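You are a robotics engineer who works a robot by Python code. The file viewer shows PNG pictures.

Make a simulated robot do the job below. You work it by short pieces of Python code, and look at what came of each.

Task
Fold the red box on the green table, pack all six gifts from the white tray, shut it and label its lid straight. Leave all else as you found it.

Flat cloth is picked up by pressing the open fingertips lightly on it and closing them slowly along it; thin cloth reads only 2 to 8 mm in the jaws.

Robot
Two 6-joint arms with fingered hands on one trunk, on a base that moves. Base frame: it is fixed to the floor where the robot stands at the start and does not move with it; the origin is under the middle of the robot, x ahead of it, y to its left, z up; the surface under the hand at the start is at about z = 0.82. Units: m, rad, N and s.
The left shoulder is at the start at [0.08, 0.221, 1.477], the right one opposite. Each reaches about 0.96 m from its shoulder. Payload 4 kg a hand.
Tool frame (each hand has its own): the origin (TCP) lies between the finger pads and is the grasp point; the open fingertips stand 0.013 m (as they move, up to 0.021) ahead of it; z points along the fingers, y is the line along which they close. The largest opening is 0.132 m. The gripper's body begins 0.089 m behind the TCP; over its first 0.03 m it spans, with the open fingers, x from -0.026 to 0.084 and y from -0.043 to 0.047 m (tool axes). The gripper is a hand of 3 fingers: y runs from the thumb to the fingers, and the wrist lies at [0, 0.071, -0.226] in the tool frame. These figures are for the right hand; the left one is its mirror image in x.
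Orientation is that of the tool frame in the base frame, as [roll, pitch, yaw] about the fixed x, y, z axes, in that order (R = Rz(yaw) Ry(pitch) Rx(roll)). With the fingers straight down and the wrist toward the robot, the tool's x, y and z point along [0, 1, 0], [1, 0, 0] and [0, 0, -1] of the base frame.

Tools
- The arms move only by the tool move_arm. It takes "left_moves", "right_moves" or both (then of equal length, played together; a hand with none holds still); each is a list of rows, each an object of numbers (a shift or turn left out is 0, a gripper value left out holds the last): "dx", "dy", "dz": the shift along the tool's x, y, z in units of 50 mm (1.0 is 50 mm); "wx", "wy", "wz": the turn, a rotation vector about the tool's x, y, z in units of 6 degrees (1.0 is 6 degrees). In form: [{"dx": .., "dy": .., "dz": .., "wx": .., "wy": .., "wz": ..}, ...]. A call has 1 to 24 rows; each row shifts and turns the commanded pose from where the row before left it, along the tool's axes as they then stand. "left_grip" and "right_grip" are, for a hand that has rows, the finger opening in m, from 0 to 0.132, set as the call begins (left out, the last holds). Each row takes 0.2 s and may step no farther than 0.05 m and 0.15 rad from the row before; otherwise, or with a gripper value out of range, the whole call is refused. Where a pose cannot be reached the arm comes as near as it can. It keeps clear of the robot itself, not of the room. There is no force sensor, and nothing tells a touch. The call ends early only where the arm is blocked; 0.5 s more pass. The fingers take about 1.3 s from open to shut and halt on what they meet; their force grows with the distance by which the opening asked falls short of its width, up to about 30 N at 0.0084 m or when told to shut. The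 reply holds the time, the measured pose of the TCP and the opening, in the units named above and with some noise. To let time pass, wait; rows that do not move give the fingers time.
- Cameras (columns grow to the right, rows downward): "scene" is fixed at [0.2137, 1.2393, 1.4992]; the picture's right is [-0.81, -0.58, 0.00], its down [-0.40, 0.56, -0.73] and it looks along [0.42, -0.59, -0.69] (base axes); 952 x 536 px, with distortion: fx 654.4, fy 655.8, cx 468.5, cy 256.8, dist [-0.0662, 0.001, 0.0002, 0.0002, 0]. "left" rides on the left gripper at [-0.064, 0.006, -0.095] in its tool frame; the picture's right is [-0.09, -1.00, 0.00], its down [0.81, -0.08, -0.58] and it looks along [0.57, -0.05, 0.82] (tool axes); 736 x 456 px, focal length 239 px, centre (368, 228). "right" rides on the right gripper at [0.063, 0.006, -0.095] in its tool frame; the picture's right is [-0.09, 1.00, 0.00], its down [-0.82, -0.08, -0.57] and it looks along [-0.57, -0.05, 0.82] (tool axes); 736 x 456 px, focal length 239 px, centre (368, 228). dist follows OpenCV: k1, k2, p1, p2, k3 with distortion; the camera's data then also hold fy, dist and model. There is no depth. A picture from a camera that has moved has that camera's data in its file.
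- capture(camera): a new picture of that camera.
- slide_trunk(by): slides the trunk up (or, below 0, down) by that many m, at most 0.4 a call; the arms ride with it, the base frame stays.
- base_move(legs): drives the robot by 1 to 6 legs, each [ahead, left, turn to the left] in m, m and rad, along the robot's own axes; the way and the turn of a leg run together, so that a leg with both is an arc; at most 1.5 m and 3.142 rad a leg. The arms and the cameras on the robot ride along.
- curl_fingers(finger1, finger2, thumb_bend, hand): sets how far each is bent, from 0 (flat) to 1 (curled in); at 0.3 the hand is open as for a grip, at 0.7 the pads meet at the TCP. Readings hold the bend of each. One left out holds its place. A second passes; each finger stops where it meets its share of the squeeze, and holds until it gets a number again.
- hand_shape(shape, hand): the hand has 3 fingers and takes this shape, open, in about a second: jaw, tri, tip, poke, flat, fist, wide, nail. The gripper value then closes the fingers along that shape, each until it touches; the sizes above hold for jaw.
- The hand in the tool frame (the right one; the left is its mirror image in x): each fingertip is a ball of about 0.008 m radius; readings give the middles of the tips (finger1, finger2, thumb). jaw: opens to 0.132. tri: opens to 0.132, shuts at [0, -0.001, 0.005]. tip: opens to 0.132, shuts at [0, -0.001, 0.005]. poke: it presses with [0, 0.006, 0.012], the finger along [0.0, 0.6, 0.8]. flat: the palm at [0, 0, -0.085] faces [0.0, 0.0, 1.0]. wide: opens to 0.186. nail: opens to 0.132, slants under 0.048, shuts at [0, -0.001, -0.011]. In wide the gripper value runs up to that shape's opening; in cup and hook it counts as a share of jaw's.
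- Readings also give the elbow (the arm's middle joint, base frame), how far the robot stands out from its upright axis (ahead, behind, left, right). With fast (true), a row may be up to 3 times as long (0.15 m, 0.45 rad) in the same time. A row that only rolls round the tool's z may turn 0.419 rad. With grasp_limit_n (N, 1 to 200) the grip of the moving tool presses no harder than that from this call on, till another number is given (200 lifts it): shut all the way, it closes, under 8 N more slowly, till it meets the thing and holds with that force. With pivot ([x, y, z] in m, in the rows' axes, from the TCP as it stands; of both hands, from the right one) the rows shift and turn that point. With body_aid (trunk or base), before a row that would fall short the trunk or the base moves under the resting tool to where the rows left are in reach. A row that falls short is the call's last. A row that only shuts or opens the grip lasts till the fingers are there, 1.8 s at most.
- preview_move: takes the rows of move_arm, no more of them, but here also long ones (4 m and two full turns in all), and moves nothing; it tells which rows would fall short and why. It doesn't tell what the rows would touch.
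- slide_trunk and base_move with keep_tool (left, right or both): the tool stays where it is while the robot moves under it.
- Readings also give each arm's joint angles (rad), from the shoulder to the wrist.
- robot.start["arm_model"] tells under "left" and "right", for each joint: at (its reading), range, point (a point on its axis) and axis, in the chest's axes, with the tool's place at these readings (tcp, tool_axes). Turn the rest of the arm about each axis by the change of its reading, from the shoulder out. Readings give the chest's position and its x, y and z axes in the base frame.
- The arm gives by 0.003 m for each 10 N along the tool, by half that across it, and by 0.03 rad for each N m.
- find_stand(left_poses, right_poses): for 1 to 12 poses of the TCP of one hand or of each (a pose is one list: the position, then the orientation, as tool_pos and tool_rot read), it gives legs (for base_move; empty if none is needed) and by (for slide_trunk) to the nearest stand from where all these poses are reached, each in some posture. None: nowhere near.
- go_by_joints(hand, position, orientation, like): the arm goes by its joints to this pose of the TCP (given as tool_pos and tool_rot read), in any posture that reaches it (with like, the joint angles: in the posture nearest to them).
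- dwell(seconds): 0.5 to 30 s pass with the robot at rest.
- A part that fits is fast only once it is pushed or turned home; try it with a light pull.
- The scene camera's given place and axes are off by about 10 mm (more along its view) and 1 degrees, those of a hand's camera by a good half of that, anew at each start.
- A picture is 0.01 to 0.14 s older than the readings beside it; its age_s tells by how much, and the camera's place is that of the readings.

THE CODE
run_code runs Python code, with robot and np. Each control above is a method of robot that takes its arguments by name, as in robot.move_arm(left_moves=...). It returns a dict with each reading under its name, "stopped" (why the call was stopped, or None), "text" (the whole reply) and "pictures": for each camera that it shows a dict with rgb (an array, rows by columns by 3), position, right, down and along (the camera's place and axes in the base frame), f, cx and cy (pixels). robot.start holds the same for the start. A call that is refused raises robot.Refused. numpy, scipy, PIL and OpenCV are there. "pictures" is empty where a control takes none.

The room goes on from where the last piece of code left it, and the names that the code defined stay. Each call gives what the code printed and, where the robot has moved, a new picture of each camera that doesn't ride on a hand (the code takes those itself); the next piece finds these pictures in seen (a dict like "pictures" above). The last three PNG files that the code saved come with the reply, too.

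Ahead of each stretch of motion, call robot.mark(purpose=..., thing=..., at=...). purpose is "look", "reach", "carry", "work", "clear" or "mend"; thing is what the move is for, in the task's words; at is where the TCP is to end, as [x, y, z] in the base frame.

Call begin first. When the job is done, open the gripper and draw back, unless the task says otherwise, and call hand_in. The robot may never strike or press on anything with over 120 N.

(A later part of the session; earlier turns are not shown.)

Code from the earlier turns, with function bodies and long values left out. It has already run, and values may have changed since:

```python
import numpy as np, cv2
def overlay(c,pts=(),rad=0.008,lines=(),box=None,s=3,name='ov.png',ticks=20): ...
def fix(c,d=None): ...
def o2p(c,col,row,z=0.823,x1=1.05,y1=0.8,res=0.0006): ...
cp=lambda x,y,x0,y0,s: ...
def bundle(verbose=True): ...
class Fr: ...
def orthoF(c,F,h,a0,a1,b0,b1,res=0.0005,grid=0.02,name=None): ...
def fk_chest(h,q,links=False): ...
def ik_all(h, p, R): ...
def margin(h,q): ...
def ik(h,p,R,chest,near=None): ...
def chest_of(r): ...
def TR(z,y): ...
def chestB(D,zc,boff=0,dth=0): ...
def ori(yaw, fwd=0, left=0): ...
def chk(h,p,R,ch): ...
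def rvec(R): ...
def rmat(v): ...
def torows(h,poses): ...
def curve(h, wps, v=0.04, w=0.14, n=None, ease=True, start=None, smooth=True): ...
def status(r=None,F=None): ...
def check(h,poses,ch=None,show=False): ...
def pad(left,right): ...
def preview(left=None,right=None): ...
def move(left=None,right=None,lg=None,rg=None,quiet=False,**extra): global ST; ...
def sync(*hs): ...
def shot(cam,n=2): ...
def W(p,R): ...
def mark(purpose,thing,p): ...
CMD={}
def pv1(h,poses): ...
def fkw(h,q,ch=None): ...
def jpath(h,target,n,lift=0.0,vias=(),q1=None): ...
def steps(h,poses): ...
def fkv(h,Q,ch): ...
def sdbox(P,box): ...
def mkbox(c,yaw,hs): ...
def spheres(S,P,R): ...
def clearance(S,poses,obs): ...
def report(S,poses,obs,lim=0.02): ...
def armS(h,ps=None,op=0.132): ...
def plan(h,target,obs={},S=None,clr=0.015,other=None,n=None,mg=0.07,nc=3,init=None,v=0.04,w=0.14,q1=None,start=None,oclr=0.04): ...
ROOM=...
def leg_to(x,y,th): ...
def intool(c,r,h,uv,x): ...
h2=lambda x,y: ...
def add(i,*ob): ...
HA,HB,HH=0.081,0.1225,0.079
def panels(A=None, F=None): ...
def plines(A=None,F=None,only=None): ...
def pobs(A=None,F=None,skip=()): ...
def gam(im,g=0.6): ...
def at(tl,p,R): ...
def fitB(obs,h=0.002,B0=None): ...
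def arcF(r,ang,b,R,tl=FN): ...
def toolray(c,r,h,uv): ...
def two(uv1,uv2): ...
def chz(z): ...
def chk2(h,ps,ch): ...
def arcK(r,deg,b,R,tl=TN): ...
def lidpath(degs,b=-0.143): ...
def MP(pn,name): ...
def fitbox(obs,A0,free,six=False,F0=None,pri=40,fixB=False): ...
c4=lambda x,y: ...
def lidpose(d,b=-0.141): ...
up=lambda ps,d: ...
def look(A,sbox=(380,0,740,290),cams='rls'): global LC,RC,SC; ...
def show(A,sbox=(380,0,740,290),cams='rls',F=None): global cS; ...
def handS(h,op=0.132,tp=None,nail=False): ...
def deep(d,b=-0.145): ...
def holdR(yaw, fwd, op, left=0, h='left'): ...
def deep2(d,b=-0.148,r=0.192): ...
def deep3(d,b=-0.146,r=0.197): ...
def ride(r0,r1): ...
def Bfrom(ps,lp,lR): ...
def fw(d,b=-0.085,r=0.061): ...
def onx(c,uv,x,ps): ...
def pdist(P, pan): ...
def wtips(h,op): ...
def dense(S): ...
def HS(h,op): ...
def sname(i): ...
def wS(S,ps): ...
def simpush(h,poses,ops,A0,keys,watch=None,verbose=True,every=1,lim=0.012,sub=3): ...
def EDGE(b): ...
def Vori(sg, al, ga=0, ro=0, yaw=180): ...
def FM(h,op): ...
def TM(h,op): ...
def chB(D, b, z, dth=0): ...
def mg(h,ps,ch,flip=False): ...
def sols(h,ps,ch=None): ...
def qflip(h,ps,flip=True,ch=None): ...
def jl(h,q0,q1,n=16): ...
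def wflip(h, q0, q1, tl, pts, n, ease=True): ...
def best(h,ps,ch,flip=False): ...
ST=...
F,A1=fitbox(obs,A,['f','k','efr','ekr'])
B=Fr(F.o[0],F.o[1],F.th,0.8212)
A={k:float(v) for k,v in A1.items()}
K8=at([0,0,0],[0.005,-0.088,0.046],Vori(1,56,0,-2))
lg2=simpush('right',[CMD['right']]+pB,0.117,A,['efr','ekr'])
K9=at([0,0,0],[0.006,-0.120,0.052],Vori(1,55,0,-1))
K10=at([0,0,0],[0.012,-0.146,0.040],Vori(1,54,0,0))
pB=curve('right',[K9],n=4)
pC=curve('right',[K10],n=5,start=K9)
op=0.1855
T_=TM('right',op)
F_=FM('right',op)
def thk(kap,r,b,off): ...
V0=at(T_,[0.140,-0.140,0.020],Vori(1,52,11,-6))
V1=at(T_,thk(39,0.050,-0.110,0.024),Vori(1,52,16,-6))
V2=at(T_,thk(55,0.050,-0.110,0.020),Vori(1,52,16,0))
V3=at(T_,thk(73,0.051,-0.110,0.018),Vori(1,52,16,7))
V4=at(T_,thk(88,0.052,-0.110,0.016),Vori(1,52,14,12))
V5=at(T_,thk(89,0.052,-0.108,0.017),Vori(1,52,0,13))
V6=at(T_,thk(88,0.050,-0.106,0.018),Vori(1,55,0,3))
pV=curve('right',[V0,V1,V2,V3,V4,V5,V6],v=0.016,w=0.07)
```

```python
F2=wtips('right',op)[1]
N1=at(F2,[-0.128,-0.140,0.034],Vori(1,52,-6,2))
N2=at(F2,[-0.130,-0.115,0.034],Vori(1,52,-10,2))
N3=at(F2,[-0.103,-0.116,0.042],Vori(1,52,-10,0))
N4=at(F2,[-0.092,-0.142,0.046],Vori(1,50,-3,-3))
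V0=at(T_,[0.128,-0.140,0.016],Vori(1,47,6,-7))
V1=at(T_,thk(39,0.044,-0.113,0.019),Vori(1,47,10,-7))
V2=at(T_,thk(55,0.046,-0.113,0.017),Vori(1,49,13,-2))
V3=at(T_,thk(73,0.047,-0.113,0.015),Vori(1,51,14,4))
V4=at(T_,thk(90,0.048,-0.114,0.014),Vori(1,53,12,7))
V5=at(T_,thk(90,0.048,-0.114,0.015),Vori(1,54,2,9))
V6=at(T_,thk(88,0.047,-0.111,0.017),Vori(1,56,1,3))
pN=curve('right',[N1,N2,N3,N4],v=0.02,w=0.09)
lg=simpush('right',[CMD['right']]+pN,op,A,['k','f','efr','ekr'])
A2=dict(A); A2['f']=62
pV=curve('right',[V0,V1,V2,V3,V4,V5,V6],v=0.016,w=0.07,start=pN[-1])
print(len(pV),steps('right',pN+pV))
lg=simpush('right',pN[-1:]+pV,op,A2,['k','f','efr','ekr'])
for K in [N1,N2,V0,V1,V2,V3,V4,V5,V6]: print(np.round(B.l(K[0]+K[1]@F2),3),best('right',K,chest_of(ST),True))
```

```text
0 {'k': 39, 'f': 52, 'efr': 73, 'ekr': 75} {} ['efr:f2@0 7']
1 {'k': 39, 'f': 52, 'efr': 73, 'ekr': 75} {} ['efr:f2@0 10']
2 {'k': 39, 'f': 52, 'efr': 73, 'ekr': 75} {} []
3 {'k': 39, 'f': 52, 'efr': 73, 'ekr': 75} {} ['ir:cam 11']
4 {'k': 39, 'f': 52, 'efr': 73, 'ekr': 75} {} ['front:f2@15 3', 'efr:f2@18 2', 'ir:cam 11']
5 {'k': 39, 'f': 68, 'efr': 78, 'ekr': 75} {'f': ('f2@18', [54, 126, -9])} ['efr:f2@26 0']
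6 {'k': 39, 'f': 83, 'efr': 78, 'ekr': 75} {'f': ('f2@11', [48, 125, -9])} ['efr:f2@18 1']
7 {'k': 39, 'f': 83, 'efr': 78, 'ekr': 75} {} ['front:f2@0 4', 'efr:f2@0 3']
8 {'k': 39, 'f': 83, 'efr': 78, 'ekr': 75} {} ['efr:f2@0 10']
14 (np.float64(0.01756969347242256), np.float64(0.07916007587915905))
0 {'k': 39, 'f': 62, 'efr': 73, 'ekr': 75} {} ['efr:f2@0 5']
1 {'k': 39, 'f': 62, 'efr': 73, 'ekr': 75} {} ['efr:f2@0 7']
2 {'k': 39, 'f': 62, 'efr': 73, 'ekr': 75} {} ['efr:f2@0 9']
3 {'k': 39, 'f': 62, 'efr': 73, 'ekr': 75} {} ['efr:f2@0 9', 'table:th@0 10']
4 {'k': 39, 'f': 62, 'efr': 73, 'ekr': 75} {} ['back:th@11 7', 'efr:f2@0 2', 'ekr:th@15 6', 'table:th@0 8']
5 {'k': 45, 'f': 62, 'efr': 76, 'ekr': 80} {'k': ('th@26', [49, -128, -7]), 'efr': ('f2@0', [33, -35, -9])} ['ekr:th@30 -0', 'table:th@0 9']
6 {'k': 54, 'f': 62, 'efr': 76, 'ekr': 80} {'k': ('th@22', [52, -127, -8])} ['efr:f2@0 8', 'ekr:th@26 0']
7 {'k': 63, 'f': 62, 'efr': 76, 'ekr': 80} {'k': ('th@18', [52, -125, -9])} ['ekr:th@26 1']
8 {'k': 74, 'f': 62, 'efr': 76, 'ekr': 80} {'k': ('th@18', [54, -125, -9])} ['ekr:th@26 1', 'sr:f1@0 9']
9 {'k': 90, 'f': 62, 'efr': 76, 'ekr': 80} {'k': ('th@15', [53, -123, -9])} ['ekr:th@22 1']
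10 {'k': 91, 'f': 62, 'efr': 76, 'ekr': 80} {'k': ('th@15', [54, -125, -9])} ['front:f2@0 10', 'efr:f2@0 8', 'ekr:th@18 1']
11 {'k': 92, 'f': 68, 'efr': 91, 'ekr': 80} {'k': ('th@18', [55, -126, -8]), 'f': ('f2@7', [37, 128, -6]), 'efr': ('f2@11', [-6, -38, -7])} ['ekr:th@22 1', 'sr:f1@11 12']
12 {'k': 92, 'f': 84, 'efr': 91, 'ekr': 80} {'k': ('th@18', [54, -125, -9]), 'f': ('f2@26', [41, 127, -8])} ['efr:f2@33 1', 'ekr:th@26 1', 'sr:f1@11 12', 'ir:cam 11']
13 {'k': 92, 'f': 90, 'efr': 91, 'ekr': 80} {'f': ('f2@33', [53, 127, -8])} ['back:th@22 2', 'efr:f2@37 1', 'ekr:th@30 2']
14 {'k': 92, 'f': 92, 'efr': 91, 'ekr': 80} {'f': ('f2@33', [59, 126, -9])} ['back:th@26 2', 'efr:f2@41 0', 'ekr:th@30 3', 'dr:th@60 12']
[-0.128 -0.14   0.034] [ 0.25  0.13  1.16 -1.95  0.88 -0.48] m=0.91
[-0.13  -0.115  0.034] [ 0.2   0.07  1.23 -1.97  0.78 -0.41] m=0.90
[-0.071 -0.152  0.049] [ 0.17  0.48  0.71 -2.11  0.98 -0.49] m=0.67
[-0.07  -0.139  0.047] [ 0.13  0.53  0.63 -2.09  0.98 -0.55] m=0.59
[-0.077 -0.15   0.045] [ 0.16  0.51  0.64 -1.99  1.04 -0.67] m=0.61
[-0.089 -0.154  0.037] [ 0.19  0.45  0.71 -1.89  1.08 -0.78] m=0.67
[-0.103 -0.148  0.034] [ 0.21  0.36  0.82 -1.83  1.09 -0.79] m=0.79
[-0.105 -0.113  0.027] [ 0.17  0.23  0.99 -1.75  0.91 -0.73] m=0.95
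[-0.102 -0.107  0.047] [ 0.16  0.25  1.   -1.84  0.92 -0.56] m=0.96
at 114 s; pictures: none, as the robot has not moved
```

```python
def about(ps,tl,rv):
    R=ps[1]@rmat(rv); return (ps[0]+ps[1]@np.array(tl)-R@np.array(tl),R)
L1=up(about(CMD['left'],FM('left',.132),[-0.04,0,0]),-0.002)
V4=at(T_,thk(87,0.048,-0.114,0.014),Vori(1,53,12,7))
pN=curve('right',[N1,N2,N3,N4,V0,V1,V2,V3,V4],v=0.018,w=0.08)
print(len(pN),steps('right',pN))
lg=simpush('right',[CMD['right']]+pN,op,A,['k','f','efr','ekr'])
pl=curve('left',[L1],n=4); pl=pl+[L1]*(len(pN)-4)
mark('work','front and back walls of the red box',pN[-1][0])
move(left=pl,right=pN)
A.update(k=87,f=62)
look(A,sbox=(560,80,920,420),cams='rs')
```

```text
15 (np.float64(0.01793193460517552), np.float64(0.0797997790613425))
0 {'k': 39, 'f': 52, 'efr': 73, 'ekr': 75} {} ['efr:f2@0 7']
1 {'k': 39, 'f': 52, 'efr': 73, 'ekr': 75} {} ['efr:f2@0 10']
2 {'k': 39, 'f': 52, 'efr': 73, 'ekr': 75} {} []
3 {'k': 39, 'f': 52, 'efr': 73, 'ekr': 75} {} ['ir:cam 11']
4 {'k': 39, 'f': 52, 'efr': 73, 'ekr': 75} {} ['front:f2@18 2', 'efr:f2@22 1', 'ir:cam 11']
5 {'k': 39, 'f': 69, 'efr': 77, 'ekr': 75} {'f': ('f2@18', [53, 126, -8])} ['efr:f2@26 0']
6 {'k': 39, 'f': 82, 'efr': 77, 'ekr': 75} {'f': ('f2@7', [47, 125, -9])} ['efr:f2@15 0']
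7 {'k': 39, 'f': 82, 'efr': 77, 'ekr': 75} {} ['front:f2@0 9', 'efr:f2@0 7']
8 {'k': 39, 'f': 82, 'efr': 77, 'ekr': 75} {} []
9 {'k': 39, 'f': 82, 'efr': 77, 'ekr': 75} {} []
10 {'k': 39, 'f': 82, 'efr': 77, 'ekr': 75} {} ['back:th@3 11', 'efr:f2@0 12', 'ekr:th@7 11', 'table:th@0 8']
11 {'k': 44, 'f': 82, 'efr': 77, 'ekr': 84} {'k': ('th@26', [49, -128, -7]), 'ekr': ('th@30', [-6, 50, -8])} ['efr:f2@0 3', 'table:th@0 8']
12 {'k': 55, 'f': 82, 'efr': 77, 'ekr': 84} {'k': ('th@22', [52, -127, -8])} ['ekr:th@26 0']
13 {'k': 66, 'f': 82, 'efr': 77, 'ekr': 84} {'k': ('th@18', [53, -125, -9])} ['ekr:th@26 1']
14 {'k': 80, 'f': 82, 'efr': 77, 'ekr': 84} {'k': ('th@18', [54, -126, -8])} ['ekr:th@22 1', 'sr:f1@0 8']
15 {'k': 88, 'f': 82, 'efr': 77, 'ekr': 84} {'k': ('th@15', [54, -124, -9])} ['ekr:th@22 1', 'sr:f1@0 10']
left tcp [0.0368 0.0688 0.0119] err [ 4.3 -0.  10.5] [ 1.5 -1.2  0.1] open 0.1319 jaw q [-0.4   0.5   0.87 -0.7  -1.4  -1.43]
   tips [[-0.007, 0.0082, 0.0058], [0.0151, -0.003, 0.0069], [0.0699, 0.1365, 0.0067]]
right tcp [-0.0034 -0.1265  0.0284] err [-1.4 -1.8 -0.3] [-0.1  0.2 -0.1] open 0.1854 wide q [ 0.22  0.36  0.83 -1.83  1.1  -0.78]
   tips [[-0.0991, -0.1648, 0.0151], [-0.1035, -0.1507, 0.0332], [0.097, -0.1168, 0.0484]]
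t 118.0 stopped None chest z 1.4772
at 118 s; pictures: scene, r.png, s.png
```

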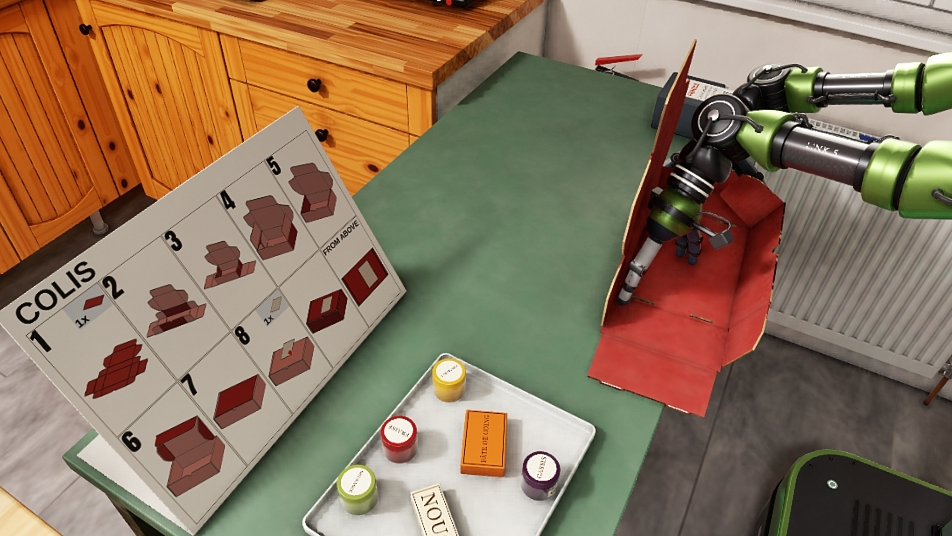

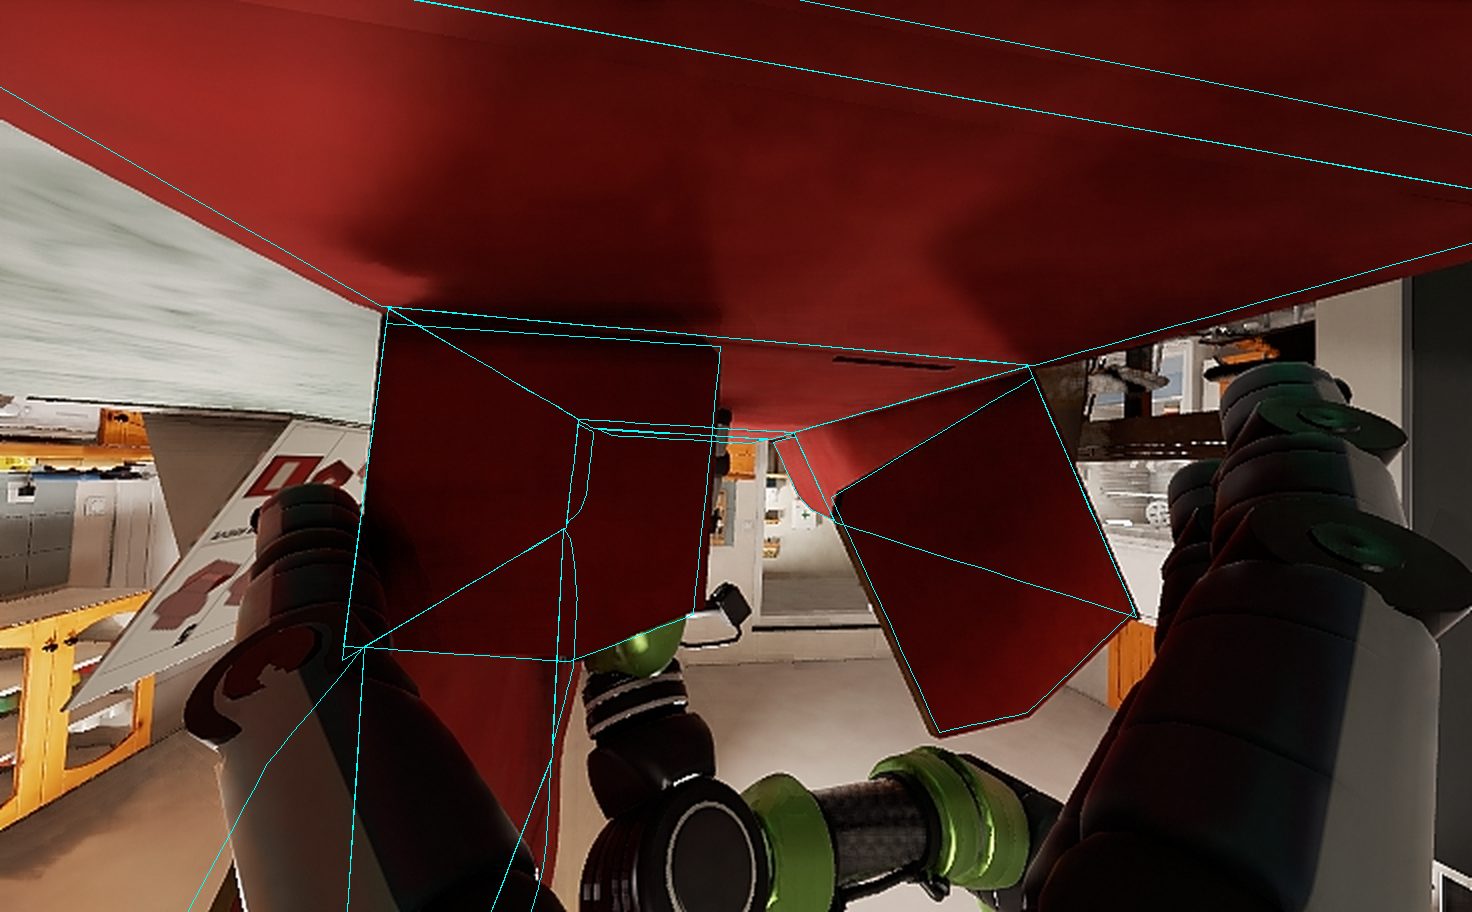

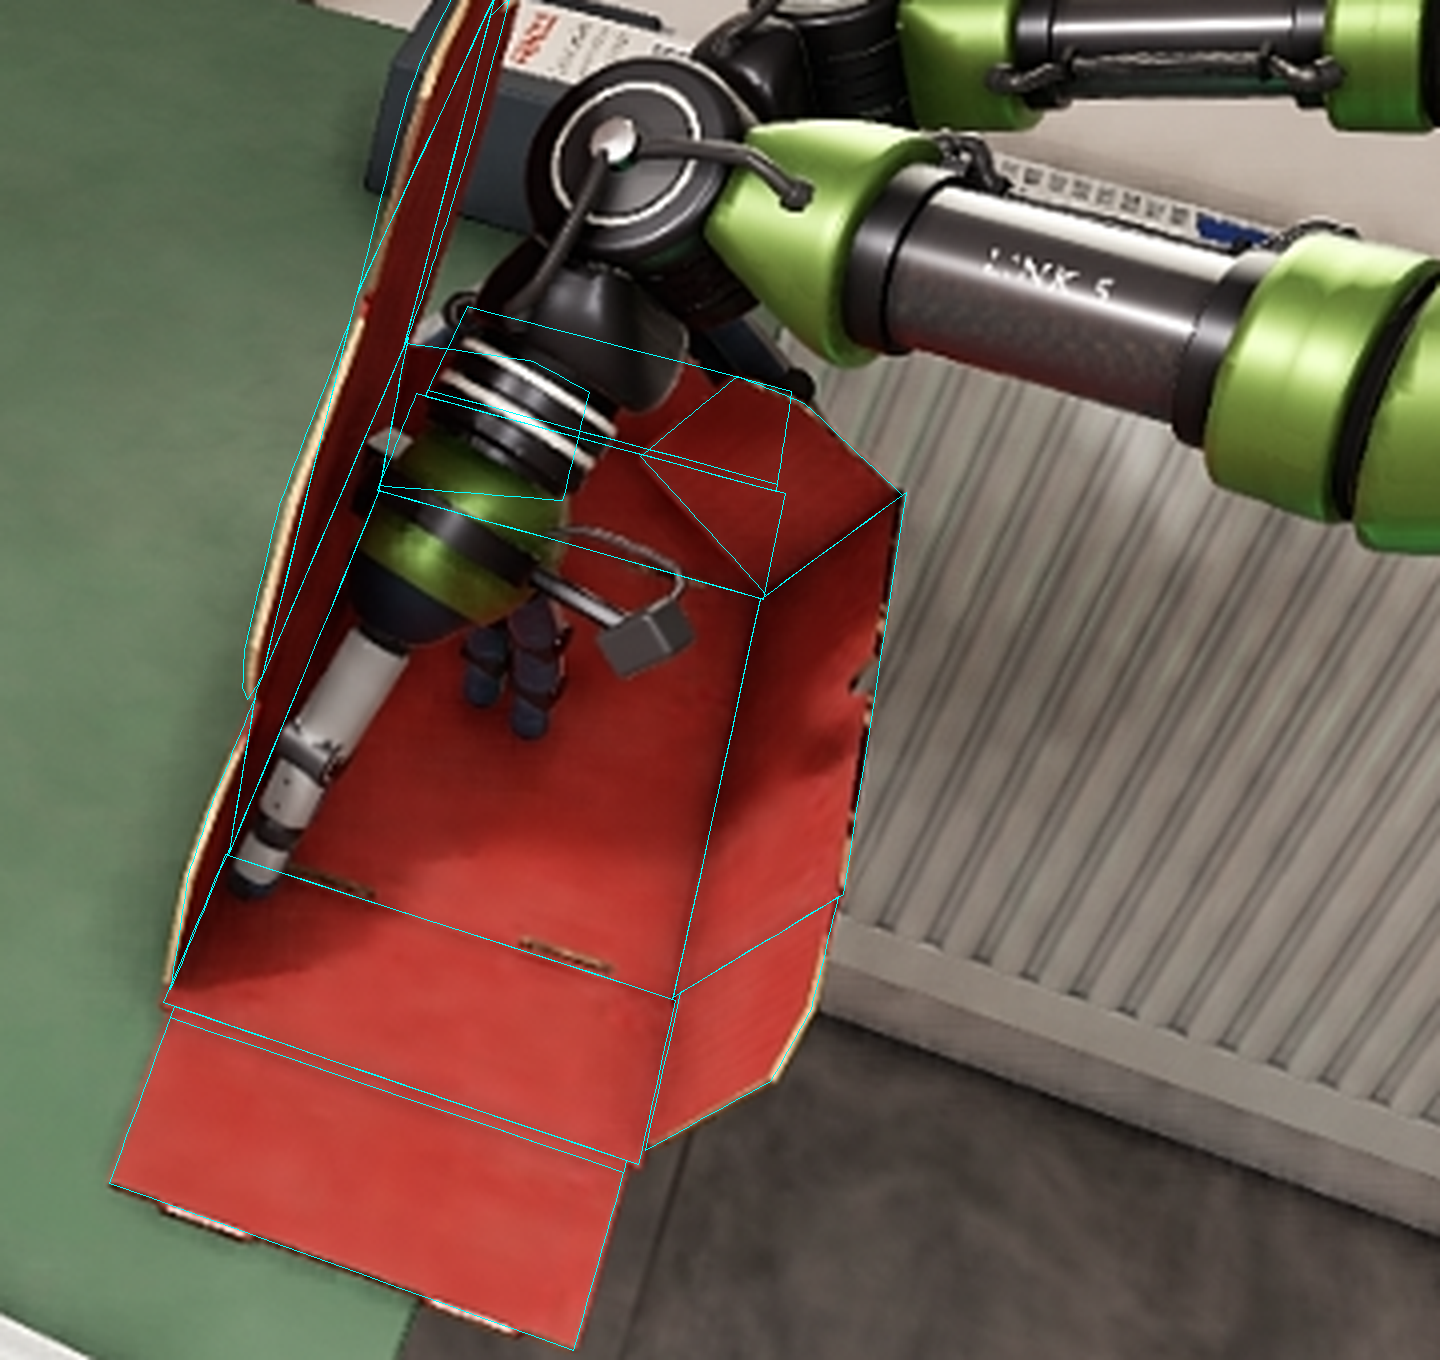

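```python
V5=at(T_,[0.0985,-0.115,0.049],Vori(1,54,4,10))
V6=at(T_,[0.1000,-0.112,0.049],Vori(1,56,1.5,9))
V7=at(T_,[0.1020,-0.1105,0.049],Vori(1,57,2.0,5))
pV=curve('right',[V5,V6,V7],v=0.008,w=0.04)
A.update(k=87,f=62,efr=73,ekr=76)
lg=simpush('right',[CMD['right']]+pV,op,A,['k','f','efr','ekr'])
for K in [V5,V6,V7]: print(np.round([B.l(K[0]+K[1]@t) for t in wtips('right',op)],4).tolist())
A3=dict(A,k=70,f=62); simpush('right',[pV[-1]],op,A3,['k','f','efr','ekr']);
```

```text
0 {'k': 88, 'f': 62, 'efr': 73, 'ekr': 76} {'k': ('th@15', [54, -124, -9])} ['ekr:th@22 1', 'sr:f1@0 10']
1 {'k': 88, 'f': 62, 'efr': 73, 'ekr': 76} {} ['back:th@15 0', 'ekr:th@22 1', 'sr:f1@3 9']
2 {'k': 88, 'f': 62, 'efr': 73, 'ekr': 76} {} ['front:f2@0 9', 'back:th@15 0', 'efr:f2@0 7', 'ekr:th@18 1', 'sr:f1@7 7', 'ir:cam 12']
3 {'k': 88, 'f': 62, 'efr': 73, 'ekr': 76} {} ['front:f2@0 3', 'back:th@15 0', 'efr:f2@0 1', 'ekr:th@22 1', 'sr:f1@11 6', 'ir:cam 10']
4 {'k': 88, 'f': 71, 'efr': 94, 'ekr': 76} {'k': ('th@15', [53, -125, -9]), 'f': ('f2@7', [30, 127, -7])} ['efr:f2@15 0', 'ekr:th@22 1', 'sr:f1@11 6', 'ir:cam 9', 'table:cam 11']
5 {'k': 90, 'f': 86, 'efr': 94, 'ekr': 76} {'k': ('th@22', [56, -127, -8]), 'f': ('f2@22', [35, 127, -8])} ['base:f1@0 9', 'efr:f2@30 1', 'ekr:th@26 1', 'sr:f1@11 6', 'ir:cam 7', 'table:cam 9']
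6 {'k': 90, 'f': 91, 'efr': 94, 'ekr': 76} {'f': ('f2@30', [41, 127, -8])} ['base:f1@3 10', 'back:th@22 0', 'efr:f2@37 1', 'ekr:th@30 1', 'sr:f1@7 9', 'ir:cam 7', 'table:cam 9']
7 {'k': 90, 'f': 92, 'efr': 94, 'ekr': 76} {'f': ('f2@30', [48, 127, -8])} ['back:th@26 1', 'efr:f2@37 1', 'ekr:th@30 2', 'ir:cam 10']
8 {'k': 90, 'f': 92, 'efr': 94, 'ekr': 76} {'f': ('f2@26', [50, 125, -9])} ['back:th@26 2', 'efr:f2@37 1', 'ekr:th@30 2']
[[-0.0972, -0.1349, 0.0039], [-0.1016, -0.1211, 0.023], [0.0985, -0.115, 0.049]]
[[-0.0972, -0.123, 0.0071], [-0.1006, -0.1097, 0.0268], [0.1, -0.112, 0.049]]
[[-0.0975, -0.1232, 0.0209], [-0.0997, -0.1102, 0.0409], [0.102, -0.1105, 0.049]]
0 {'k': 70, 'f': 62, 'efr': 82, 'ekr': 89} {'k': ('th@7', [54, -115, 1], 'WRONG SIDE -8.2'), 'f': ('f2@0', [44, 110, 3], 'WRONG SIDE -6.0'), 'efr': ('f2@26', [16, -49, 0], 'WRONG SIDE -8.7'), 'ekr': ('th@18', [5, 56, 1], 'WRONG SIDE -8.5')} []
at 118 s; pictures: none, as the robot has not moved
```

```python
V5=at(T_,[0.0985,-0.115,0.050],Vori(1,53,4,10))
V6=at(T_,[0.1000,-0.1125,0.051],Vori(1,53,2.0,9))
V7=at(T_,[0.1025,-0.1115,0.052],Vori(1,55,2.0,5))
pV=curve('right',[V5,V6,V7],v=0.008,w=0.04)
lg=simpush('right',[CMD['right']]+pV,op,A,['k','f','efr','ekr'])
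mark('work','front and back walls of the red box',pV[-1][0])
move(right=pV)
A.update(k=87,f=89,efr=76)
look(A,sbox=(560,80,920,420),cams='rs')
```

```text
0 {'k': 88, 'f': 62, 'efr': 73, 'ekr': 76} {'k': ('th@15', [54, -124, -9])} ['ekr:th@22 1', 'sr:f1@0 10']
1 {'k': 88, 'f': 62, 'efr': 73, 'ekr': 76} {} ['back:th@15 0', 'ekr:th@18 1', 'sr:f1@3 9']
2 {'k': 88, 'f': 62, 'efr': 73, 'ekr': 76} {} ['front:f2@0 10', 'back:th@15 0', 'efr:f2@0 8', 'ekr:th@18 1', 'sr:f1@7 8']
3 {'k': 88, 'f': 62, 'efr': 73, 'ekr': 76} {} ['front:f2@0 3', 'back:th@15 0', 'efr:f2@0 2', 'ekr:th@18 1', 'sr:f1@11 7']
4 {'k': 88, 'f': 70, 'efr': 92, 'ekr': 76} {'f': ('f2@3', [30, 126, -8])} ['back:th@18 0', 'efr:f2@11 -0', 'ekr:th@22 0', 'sr:f1@11 6', 'ir:cam 12']
5 {'k': 90, 'f': 85, 'efr': 92, 'ekr': 76} {'k': ('th@22', [58, -127, -8]), 'f': ('f2@22', [36, 127, -7])} ['base:f1@0 10', 'efr:f2@26 1', 'ekr:th@26 1', 'sr:f1@7 7']
6 {'k': 90, 'f': 90, 'efr': 92, 'ekr': 76} {'f': ('f2@26', [43, 125, -9])} ['base:f1@0 12', 'back:th@22 1', 'efr:f2@37 1', 'ekr:th@30 1', 'dr:th@56 11', 'sr:f1@0 11']
7 {'k': 90, 'f': 92, 'efr': 92, 'ekr': 76} {'f': ('f2@26', [50, 125, -9])} ['back:th@26 2', 'efr:f2@37 1', 'ekr:th@30 2', 'dr:th@56 10']
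8 {'k': 90, 'f': 92, 'efr': 92, 'ekr': 76} {} ['front:f2@26 0', 'back:th@26 3', 'efr:f2@37 1', 'ekr:th@30 3', 'dr:th@56 9']
left tcp [0.0368 0.0691 0.0119] err [ 4.4  0.3 10.5] [ 1.3 -1.  -0.1] open 0.1317 jaw q [-0.4   0.5   0.87 -0.7  -1.4  -1.44]
   tips [[-0.0067, 0.0073, 0.0075], [0.0144, -0.0027, 0.0082], [0.0702, 0.1366, 0.0063]]
right tcp [ 0.0004 -0.1089  0.0359] err [-1.6 -4.3  0. ] [ 0.1 -0.5 -0.1] open 0.1855 wide q [ 0.18  0.24  1.01 -1.83  0.94 -0.61]
   tips [[-0.1007, -0.1299, 0.0243], [-0.1024, -0.1165, 0.043], [0.1015, -0.117, 0.0531]]
t 120.0 stopped None chest z 1.4768
at 120 s; pictures: scene, r.png, s.png
```

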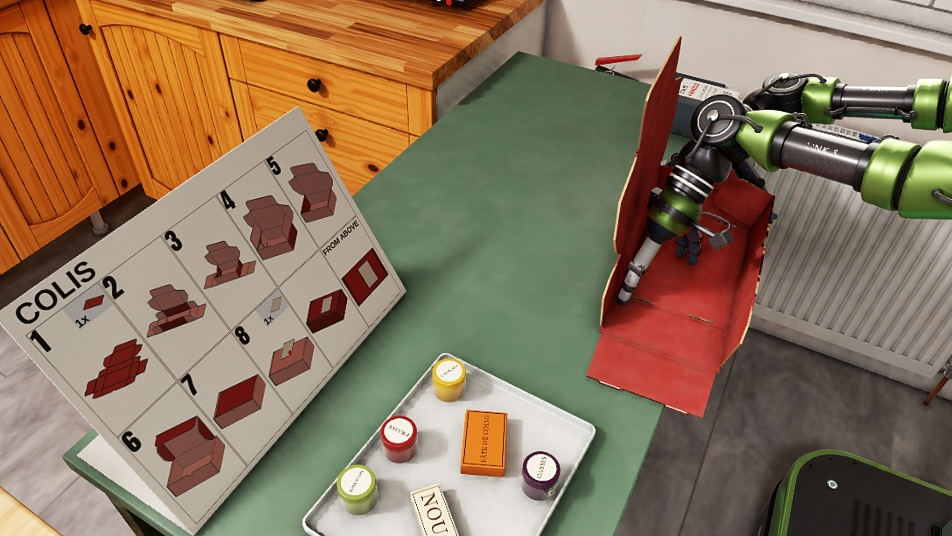

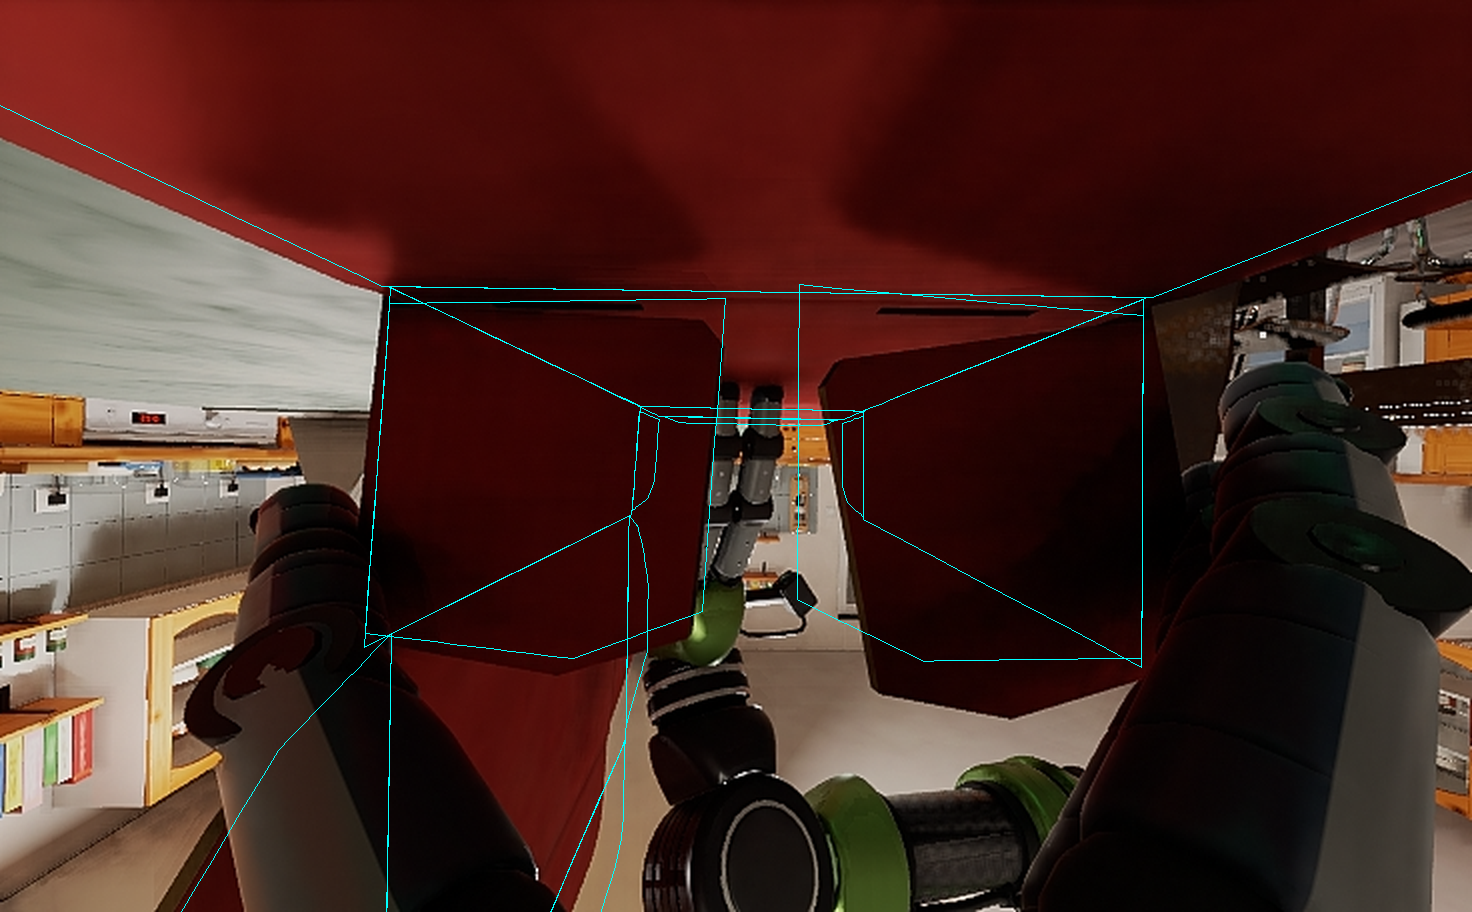

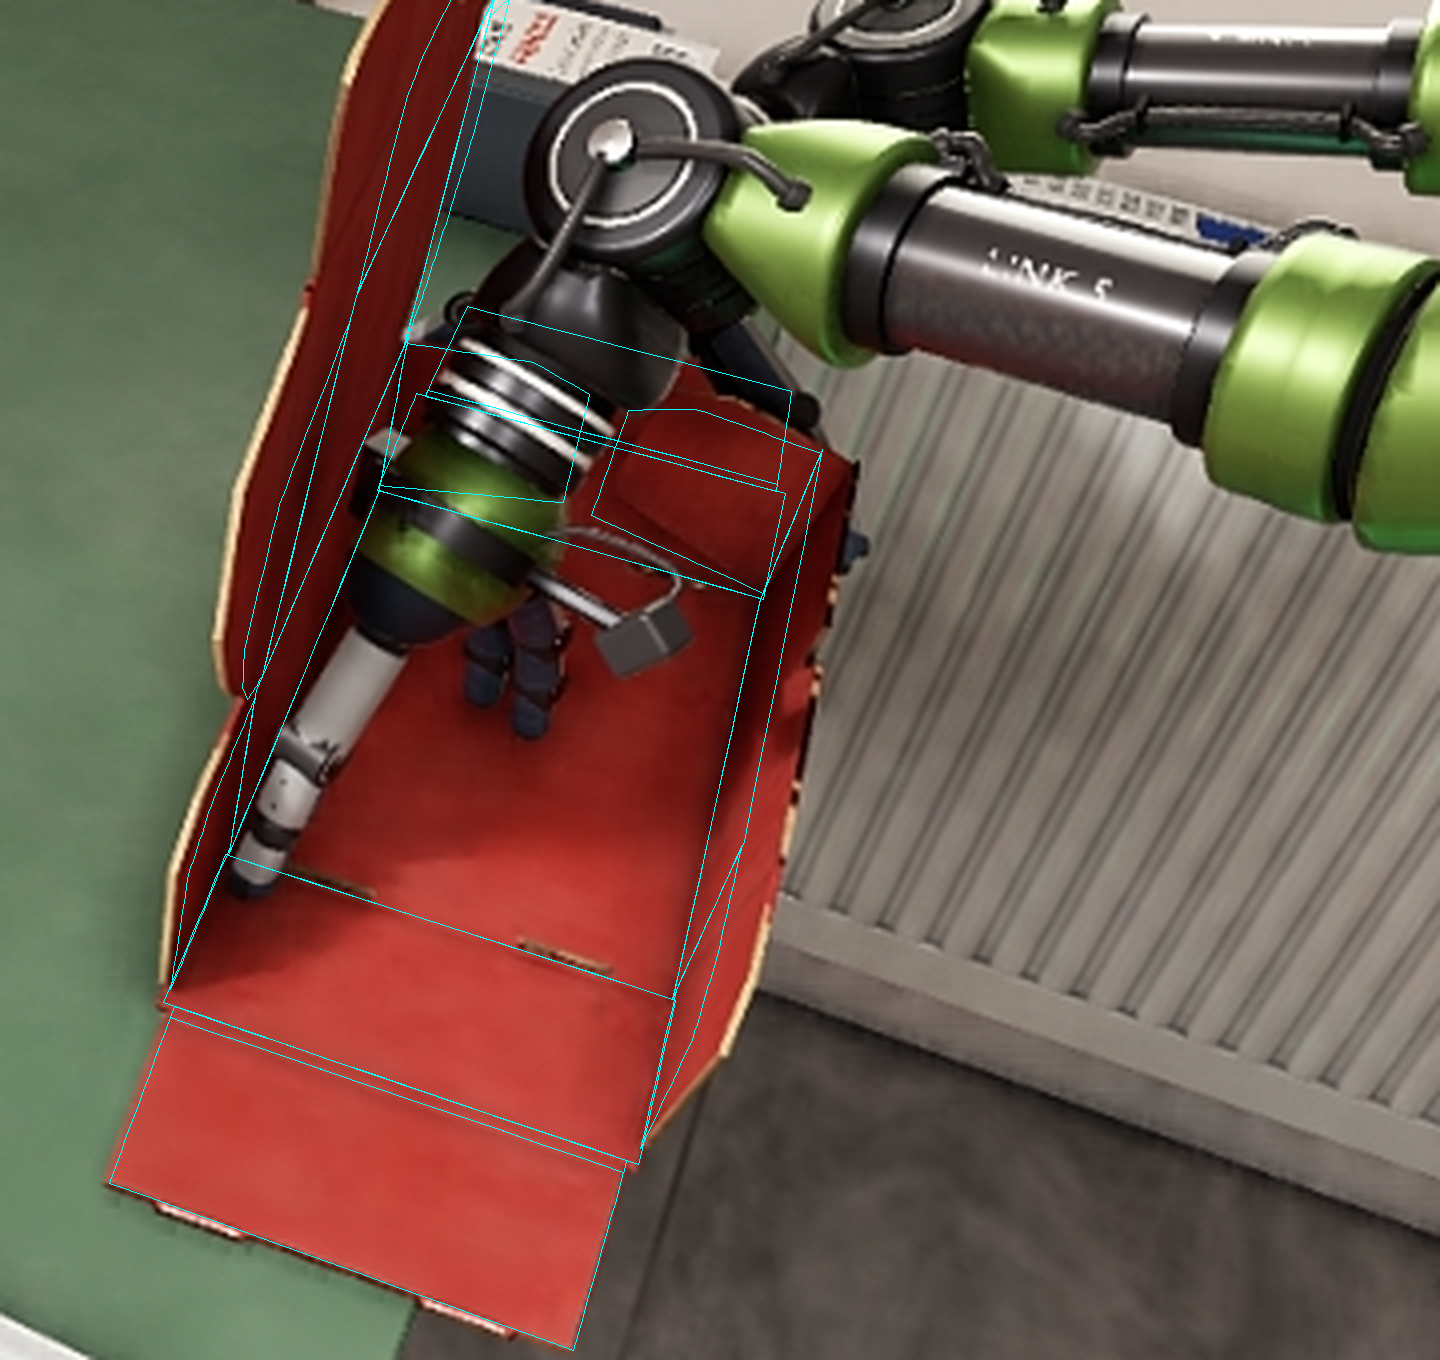

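```python
V8=(CMD['right'][0]+B.R@np.array([0.0015,0.007,0.0]),CMD['right'][1])
mark('work','front and back walls of the red box',V8[0])
move(right=curve('right',[V8],n=3))
look(None,sbox=(560,80,920,420),cams='rs')
```

```text
left tcp [0.0357 0.0692 0.0141] err [ 3.3  0.4 12.7] [ 1.2 -1.  -0.1] open 0.1317 jaw q [-0.4   0.5   0.87 -0.69 -1.4  -1.44]
   tips [[-0.0078, 0.0073, 0.0098], [0.0142, -0.003, 0.0092], [0.0691, 0.1367, 0.0084]]
right tcp [ 0.0024 -0.1051  0.0369] err [-1.  -7.5  1. ] [ 0.3 -0.1 -0.6] open 0.1859 wide q [ 0.17  0.24  1.02 -1.83  0.92 -0.6 ]
   tips [[-0.0989, -0.1252, 0.0258], [-0.1032, -0.1129, 0.0454], [0.1056, -0.1155, 0.0541]]
t 121.2 stopped None chest z 1.4761
at 122 s; pictures: scene, r.png, s.png
```

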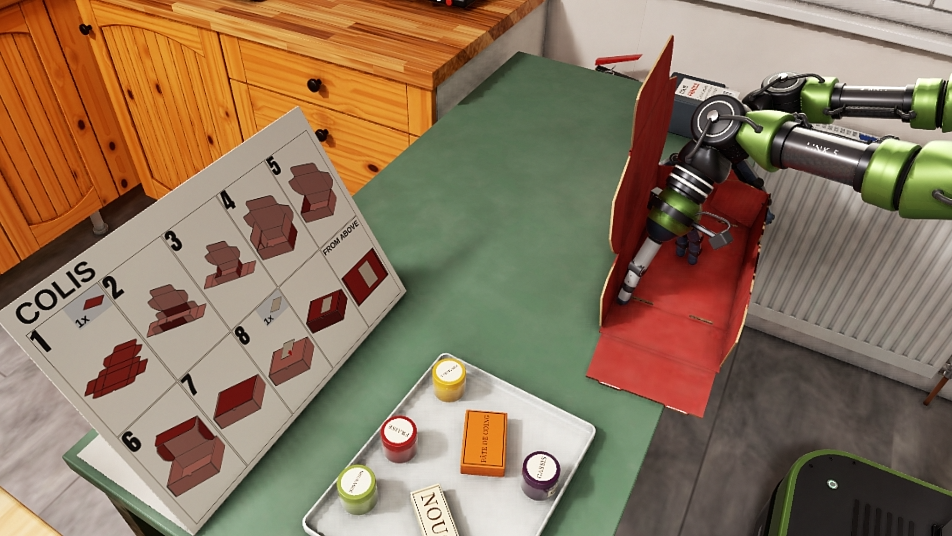

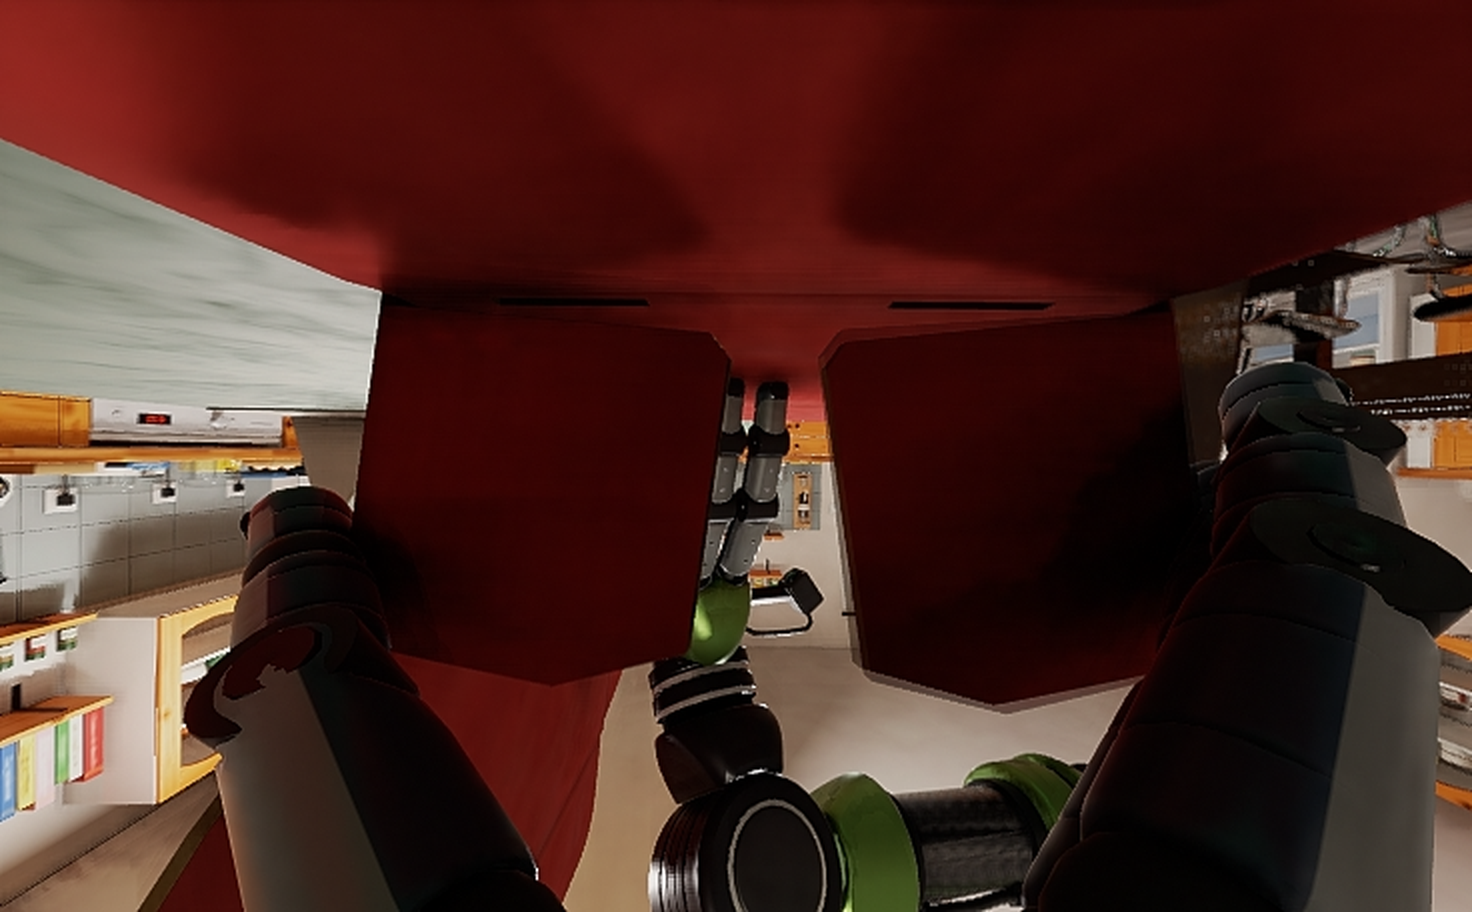

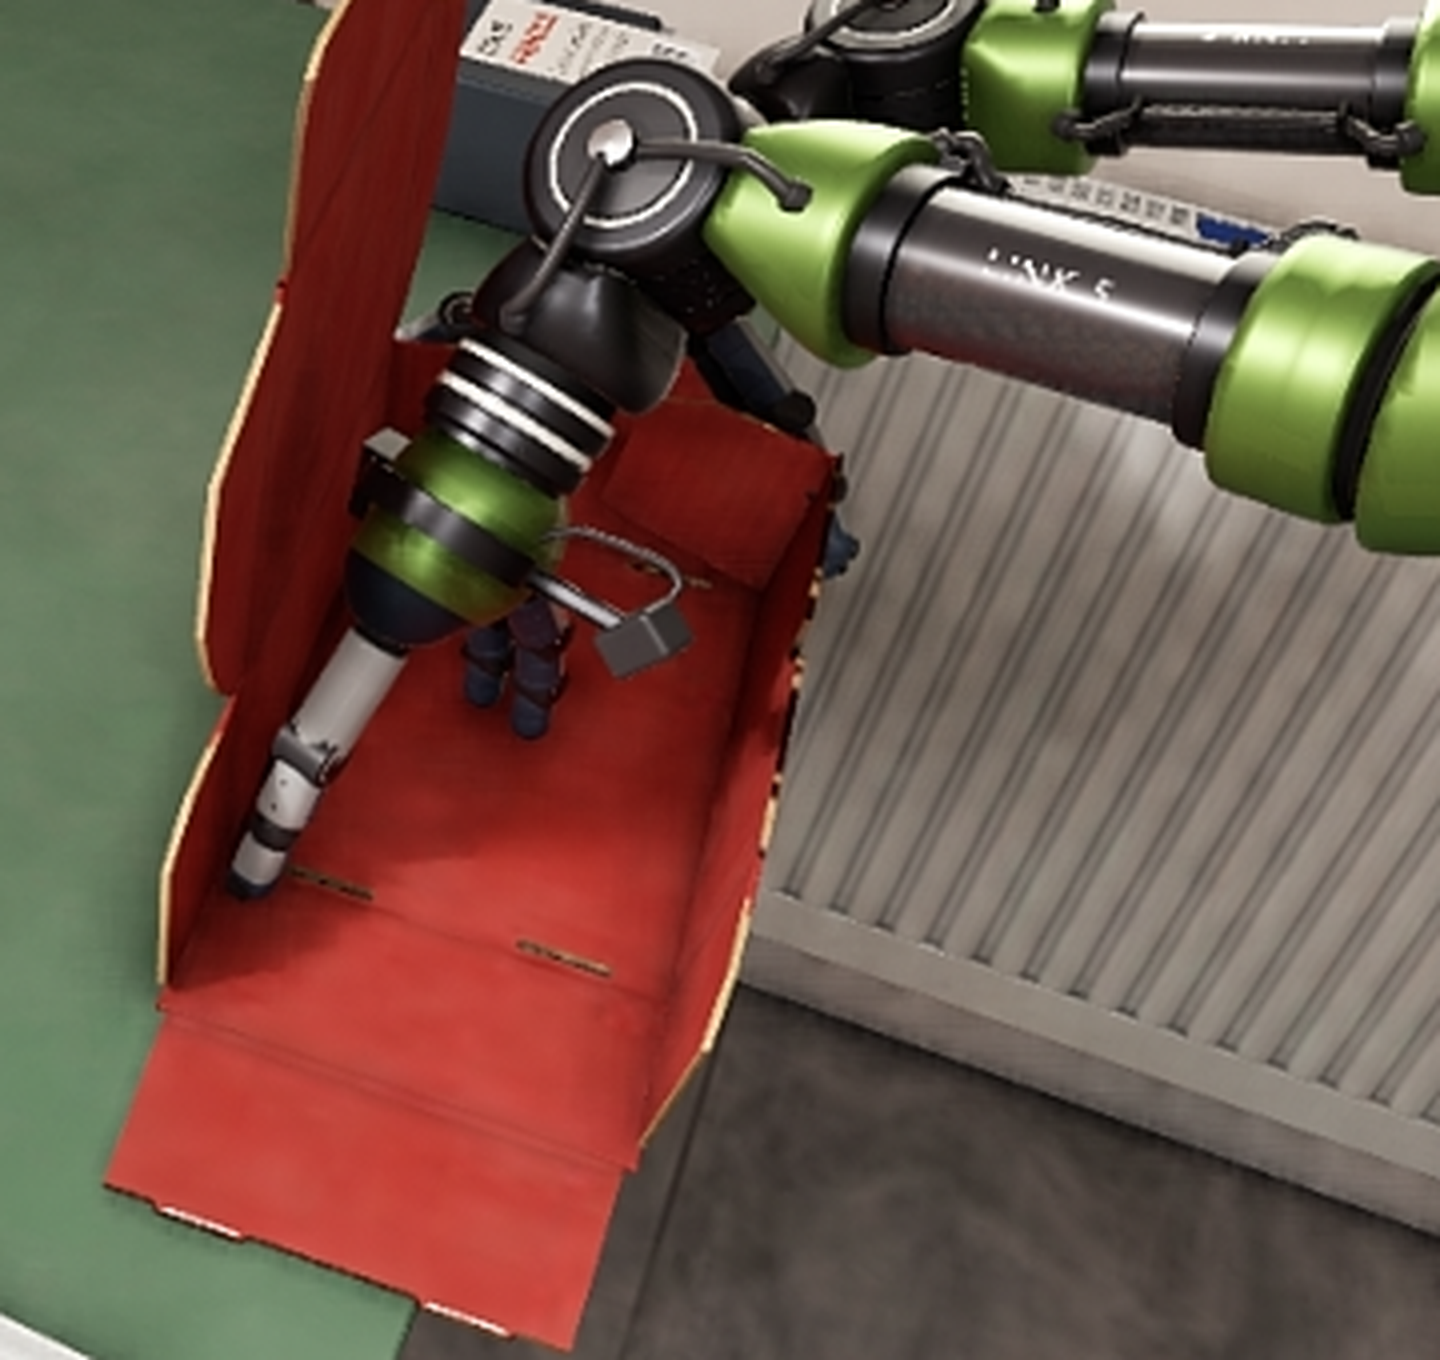

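```python
V9=(CMD['right'][0]+B.R@np.array([-0.0015,-0.002,0.0]),CMD['right'][1])
mark('work','front and back walls of the red box',V9[0])
move(right=curve('right',[V9],n=4)+[V9]*3,rg=0.178)
print(ST['right_bend'])
A.update(k=86,f=88,efr=76,ekr=76)
look(A,sbox=(560,80,920,420),cams='rs')
```

```text
left tcp [0.0379 0.0699 0.0126] err [ 5.4  1.1 11.2] [ 1.3 -1.  -0. ] open 0.1317 jaw q [-0.4   0.5   0.87 -0.7  -1.4  -1.44]
   tips [[-0.0055, 0.008, 0.0082], [0.016, -0.0018, 0.0088], [0.0712, 0.1375, 0.007]]
right tcp [ 0.0026 -0.1034  0.0366] err [ 0.6 -3.8  0.7] [ 0.3 -0.1 -0.3] open 0.1835 wide q [ 0.17  0.24  1.02 -1.83  0.93 -0.6 ]
   tips [[-0.0954, -0.1212, 0.0226], [-0.0971, -0.108, 0.0433], [0.1042, -0.1123, 0.0535]]
t 123.2 stopped None chest z 1.4764
[0.06, 0.05, 0.19]
at 123 s; pictures: scene, r.png, s.png
```

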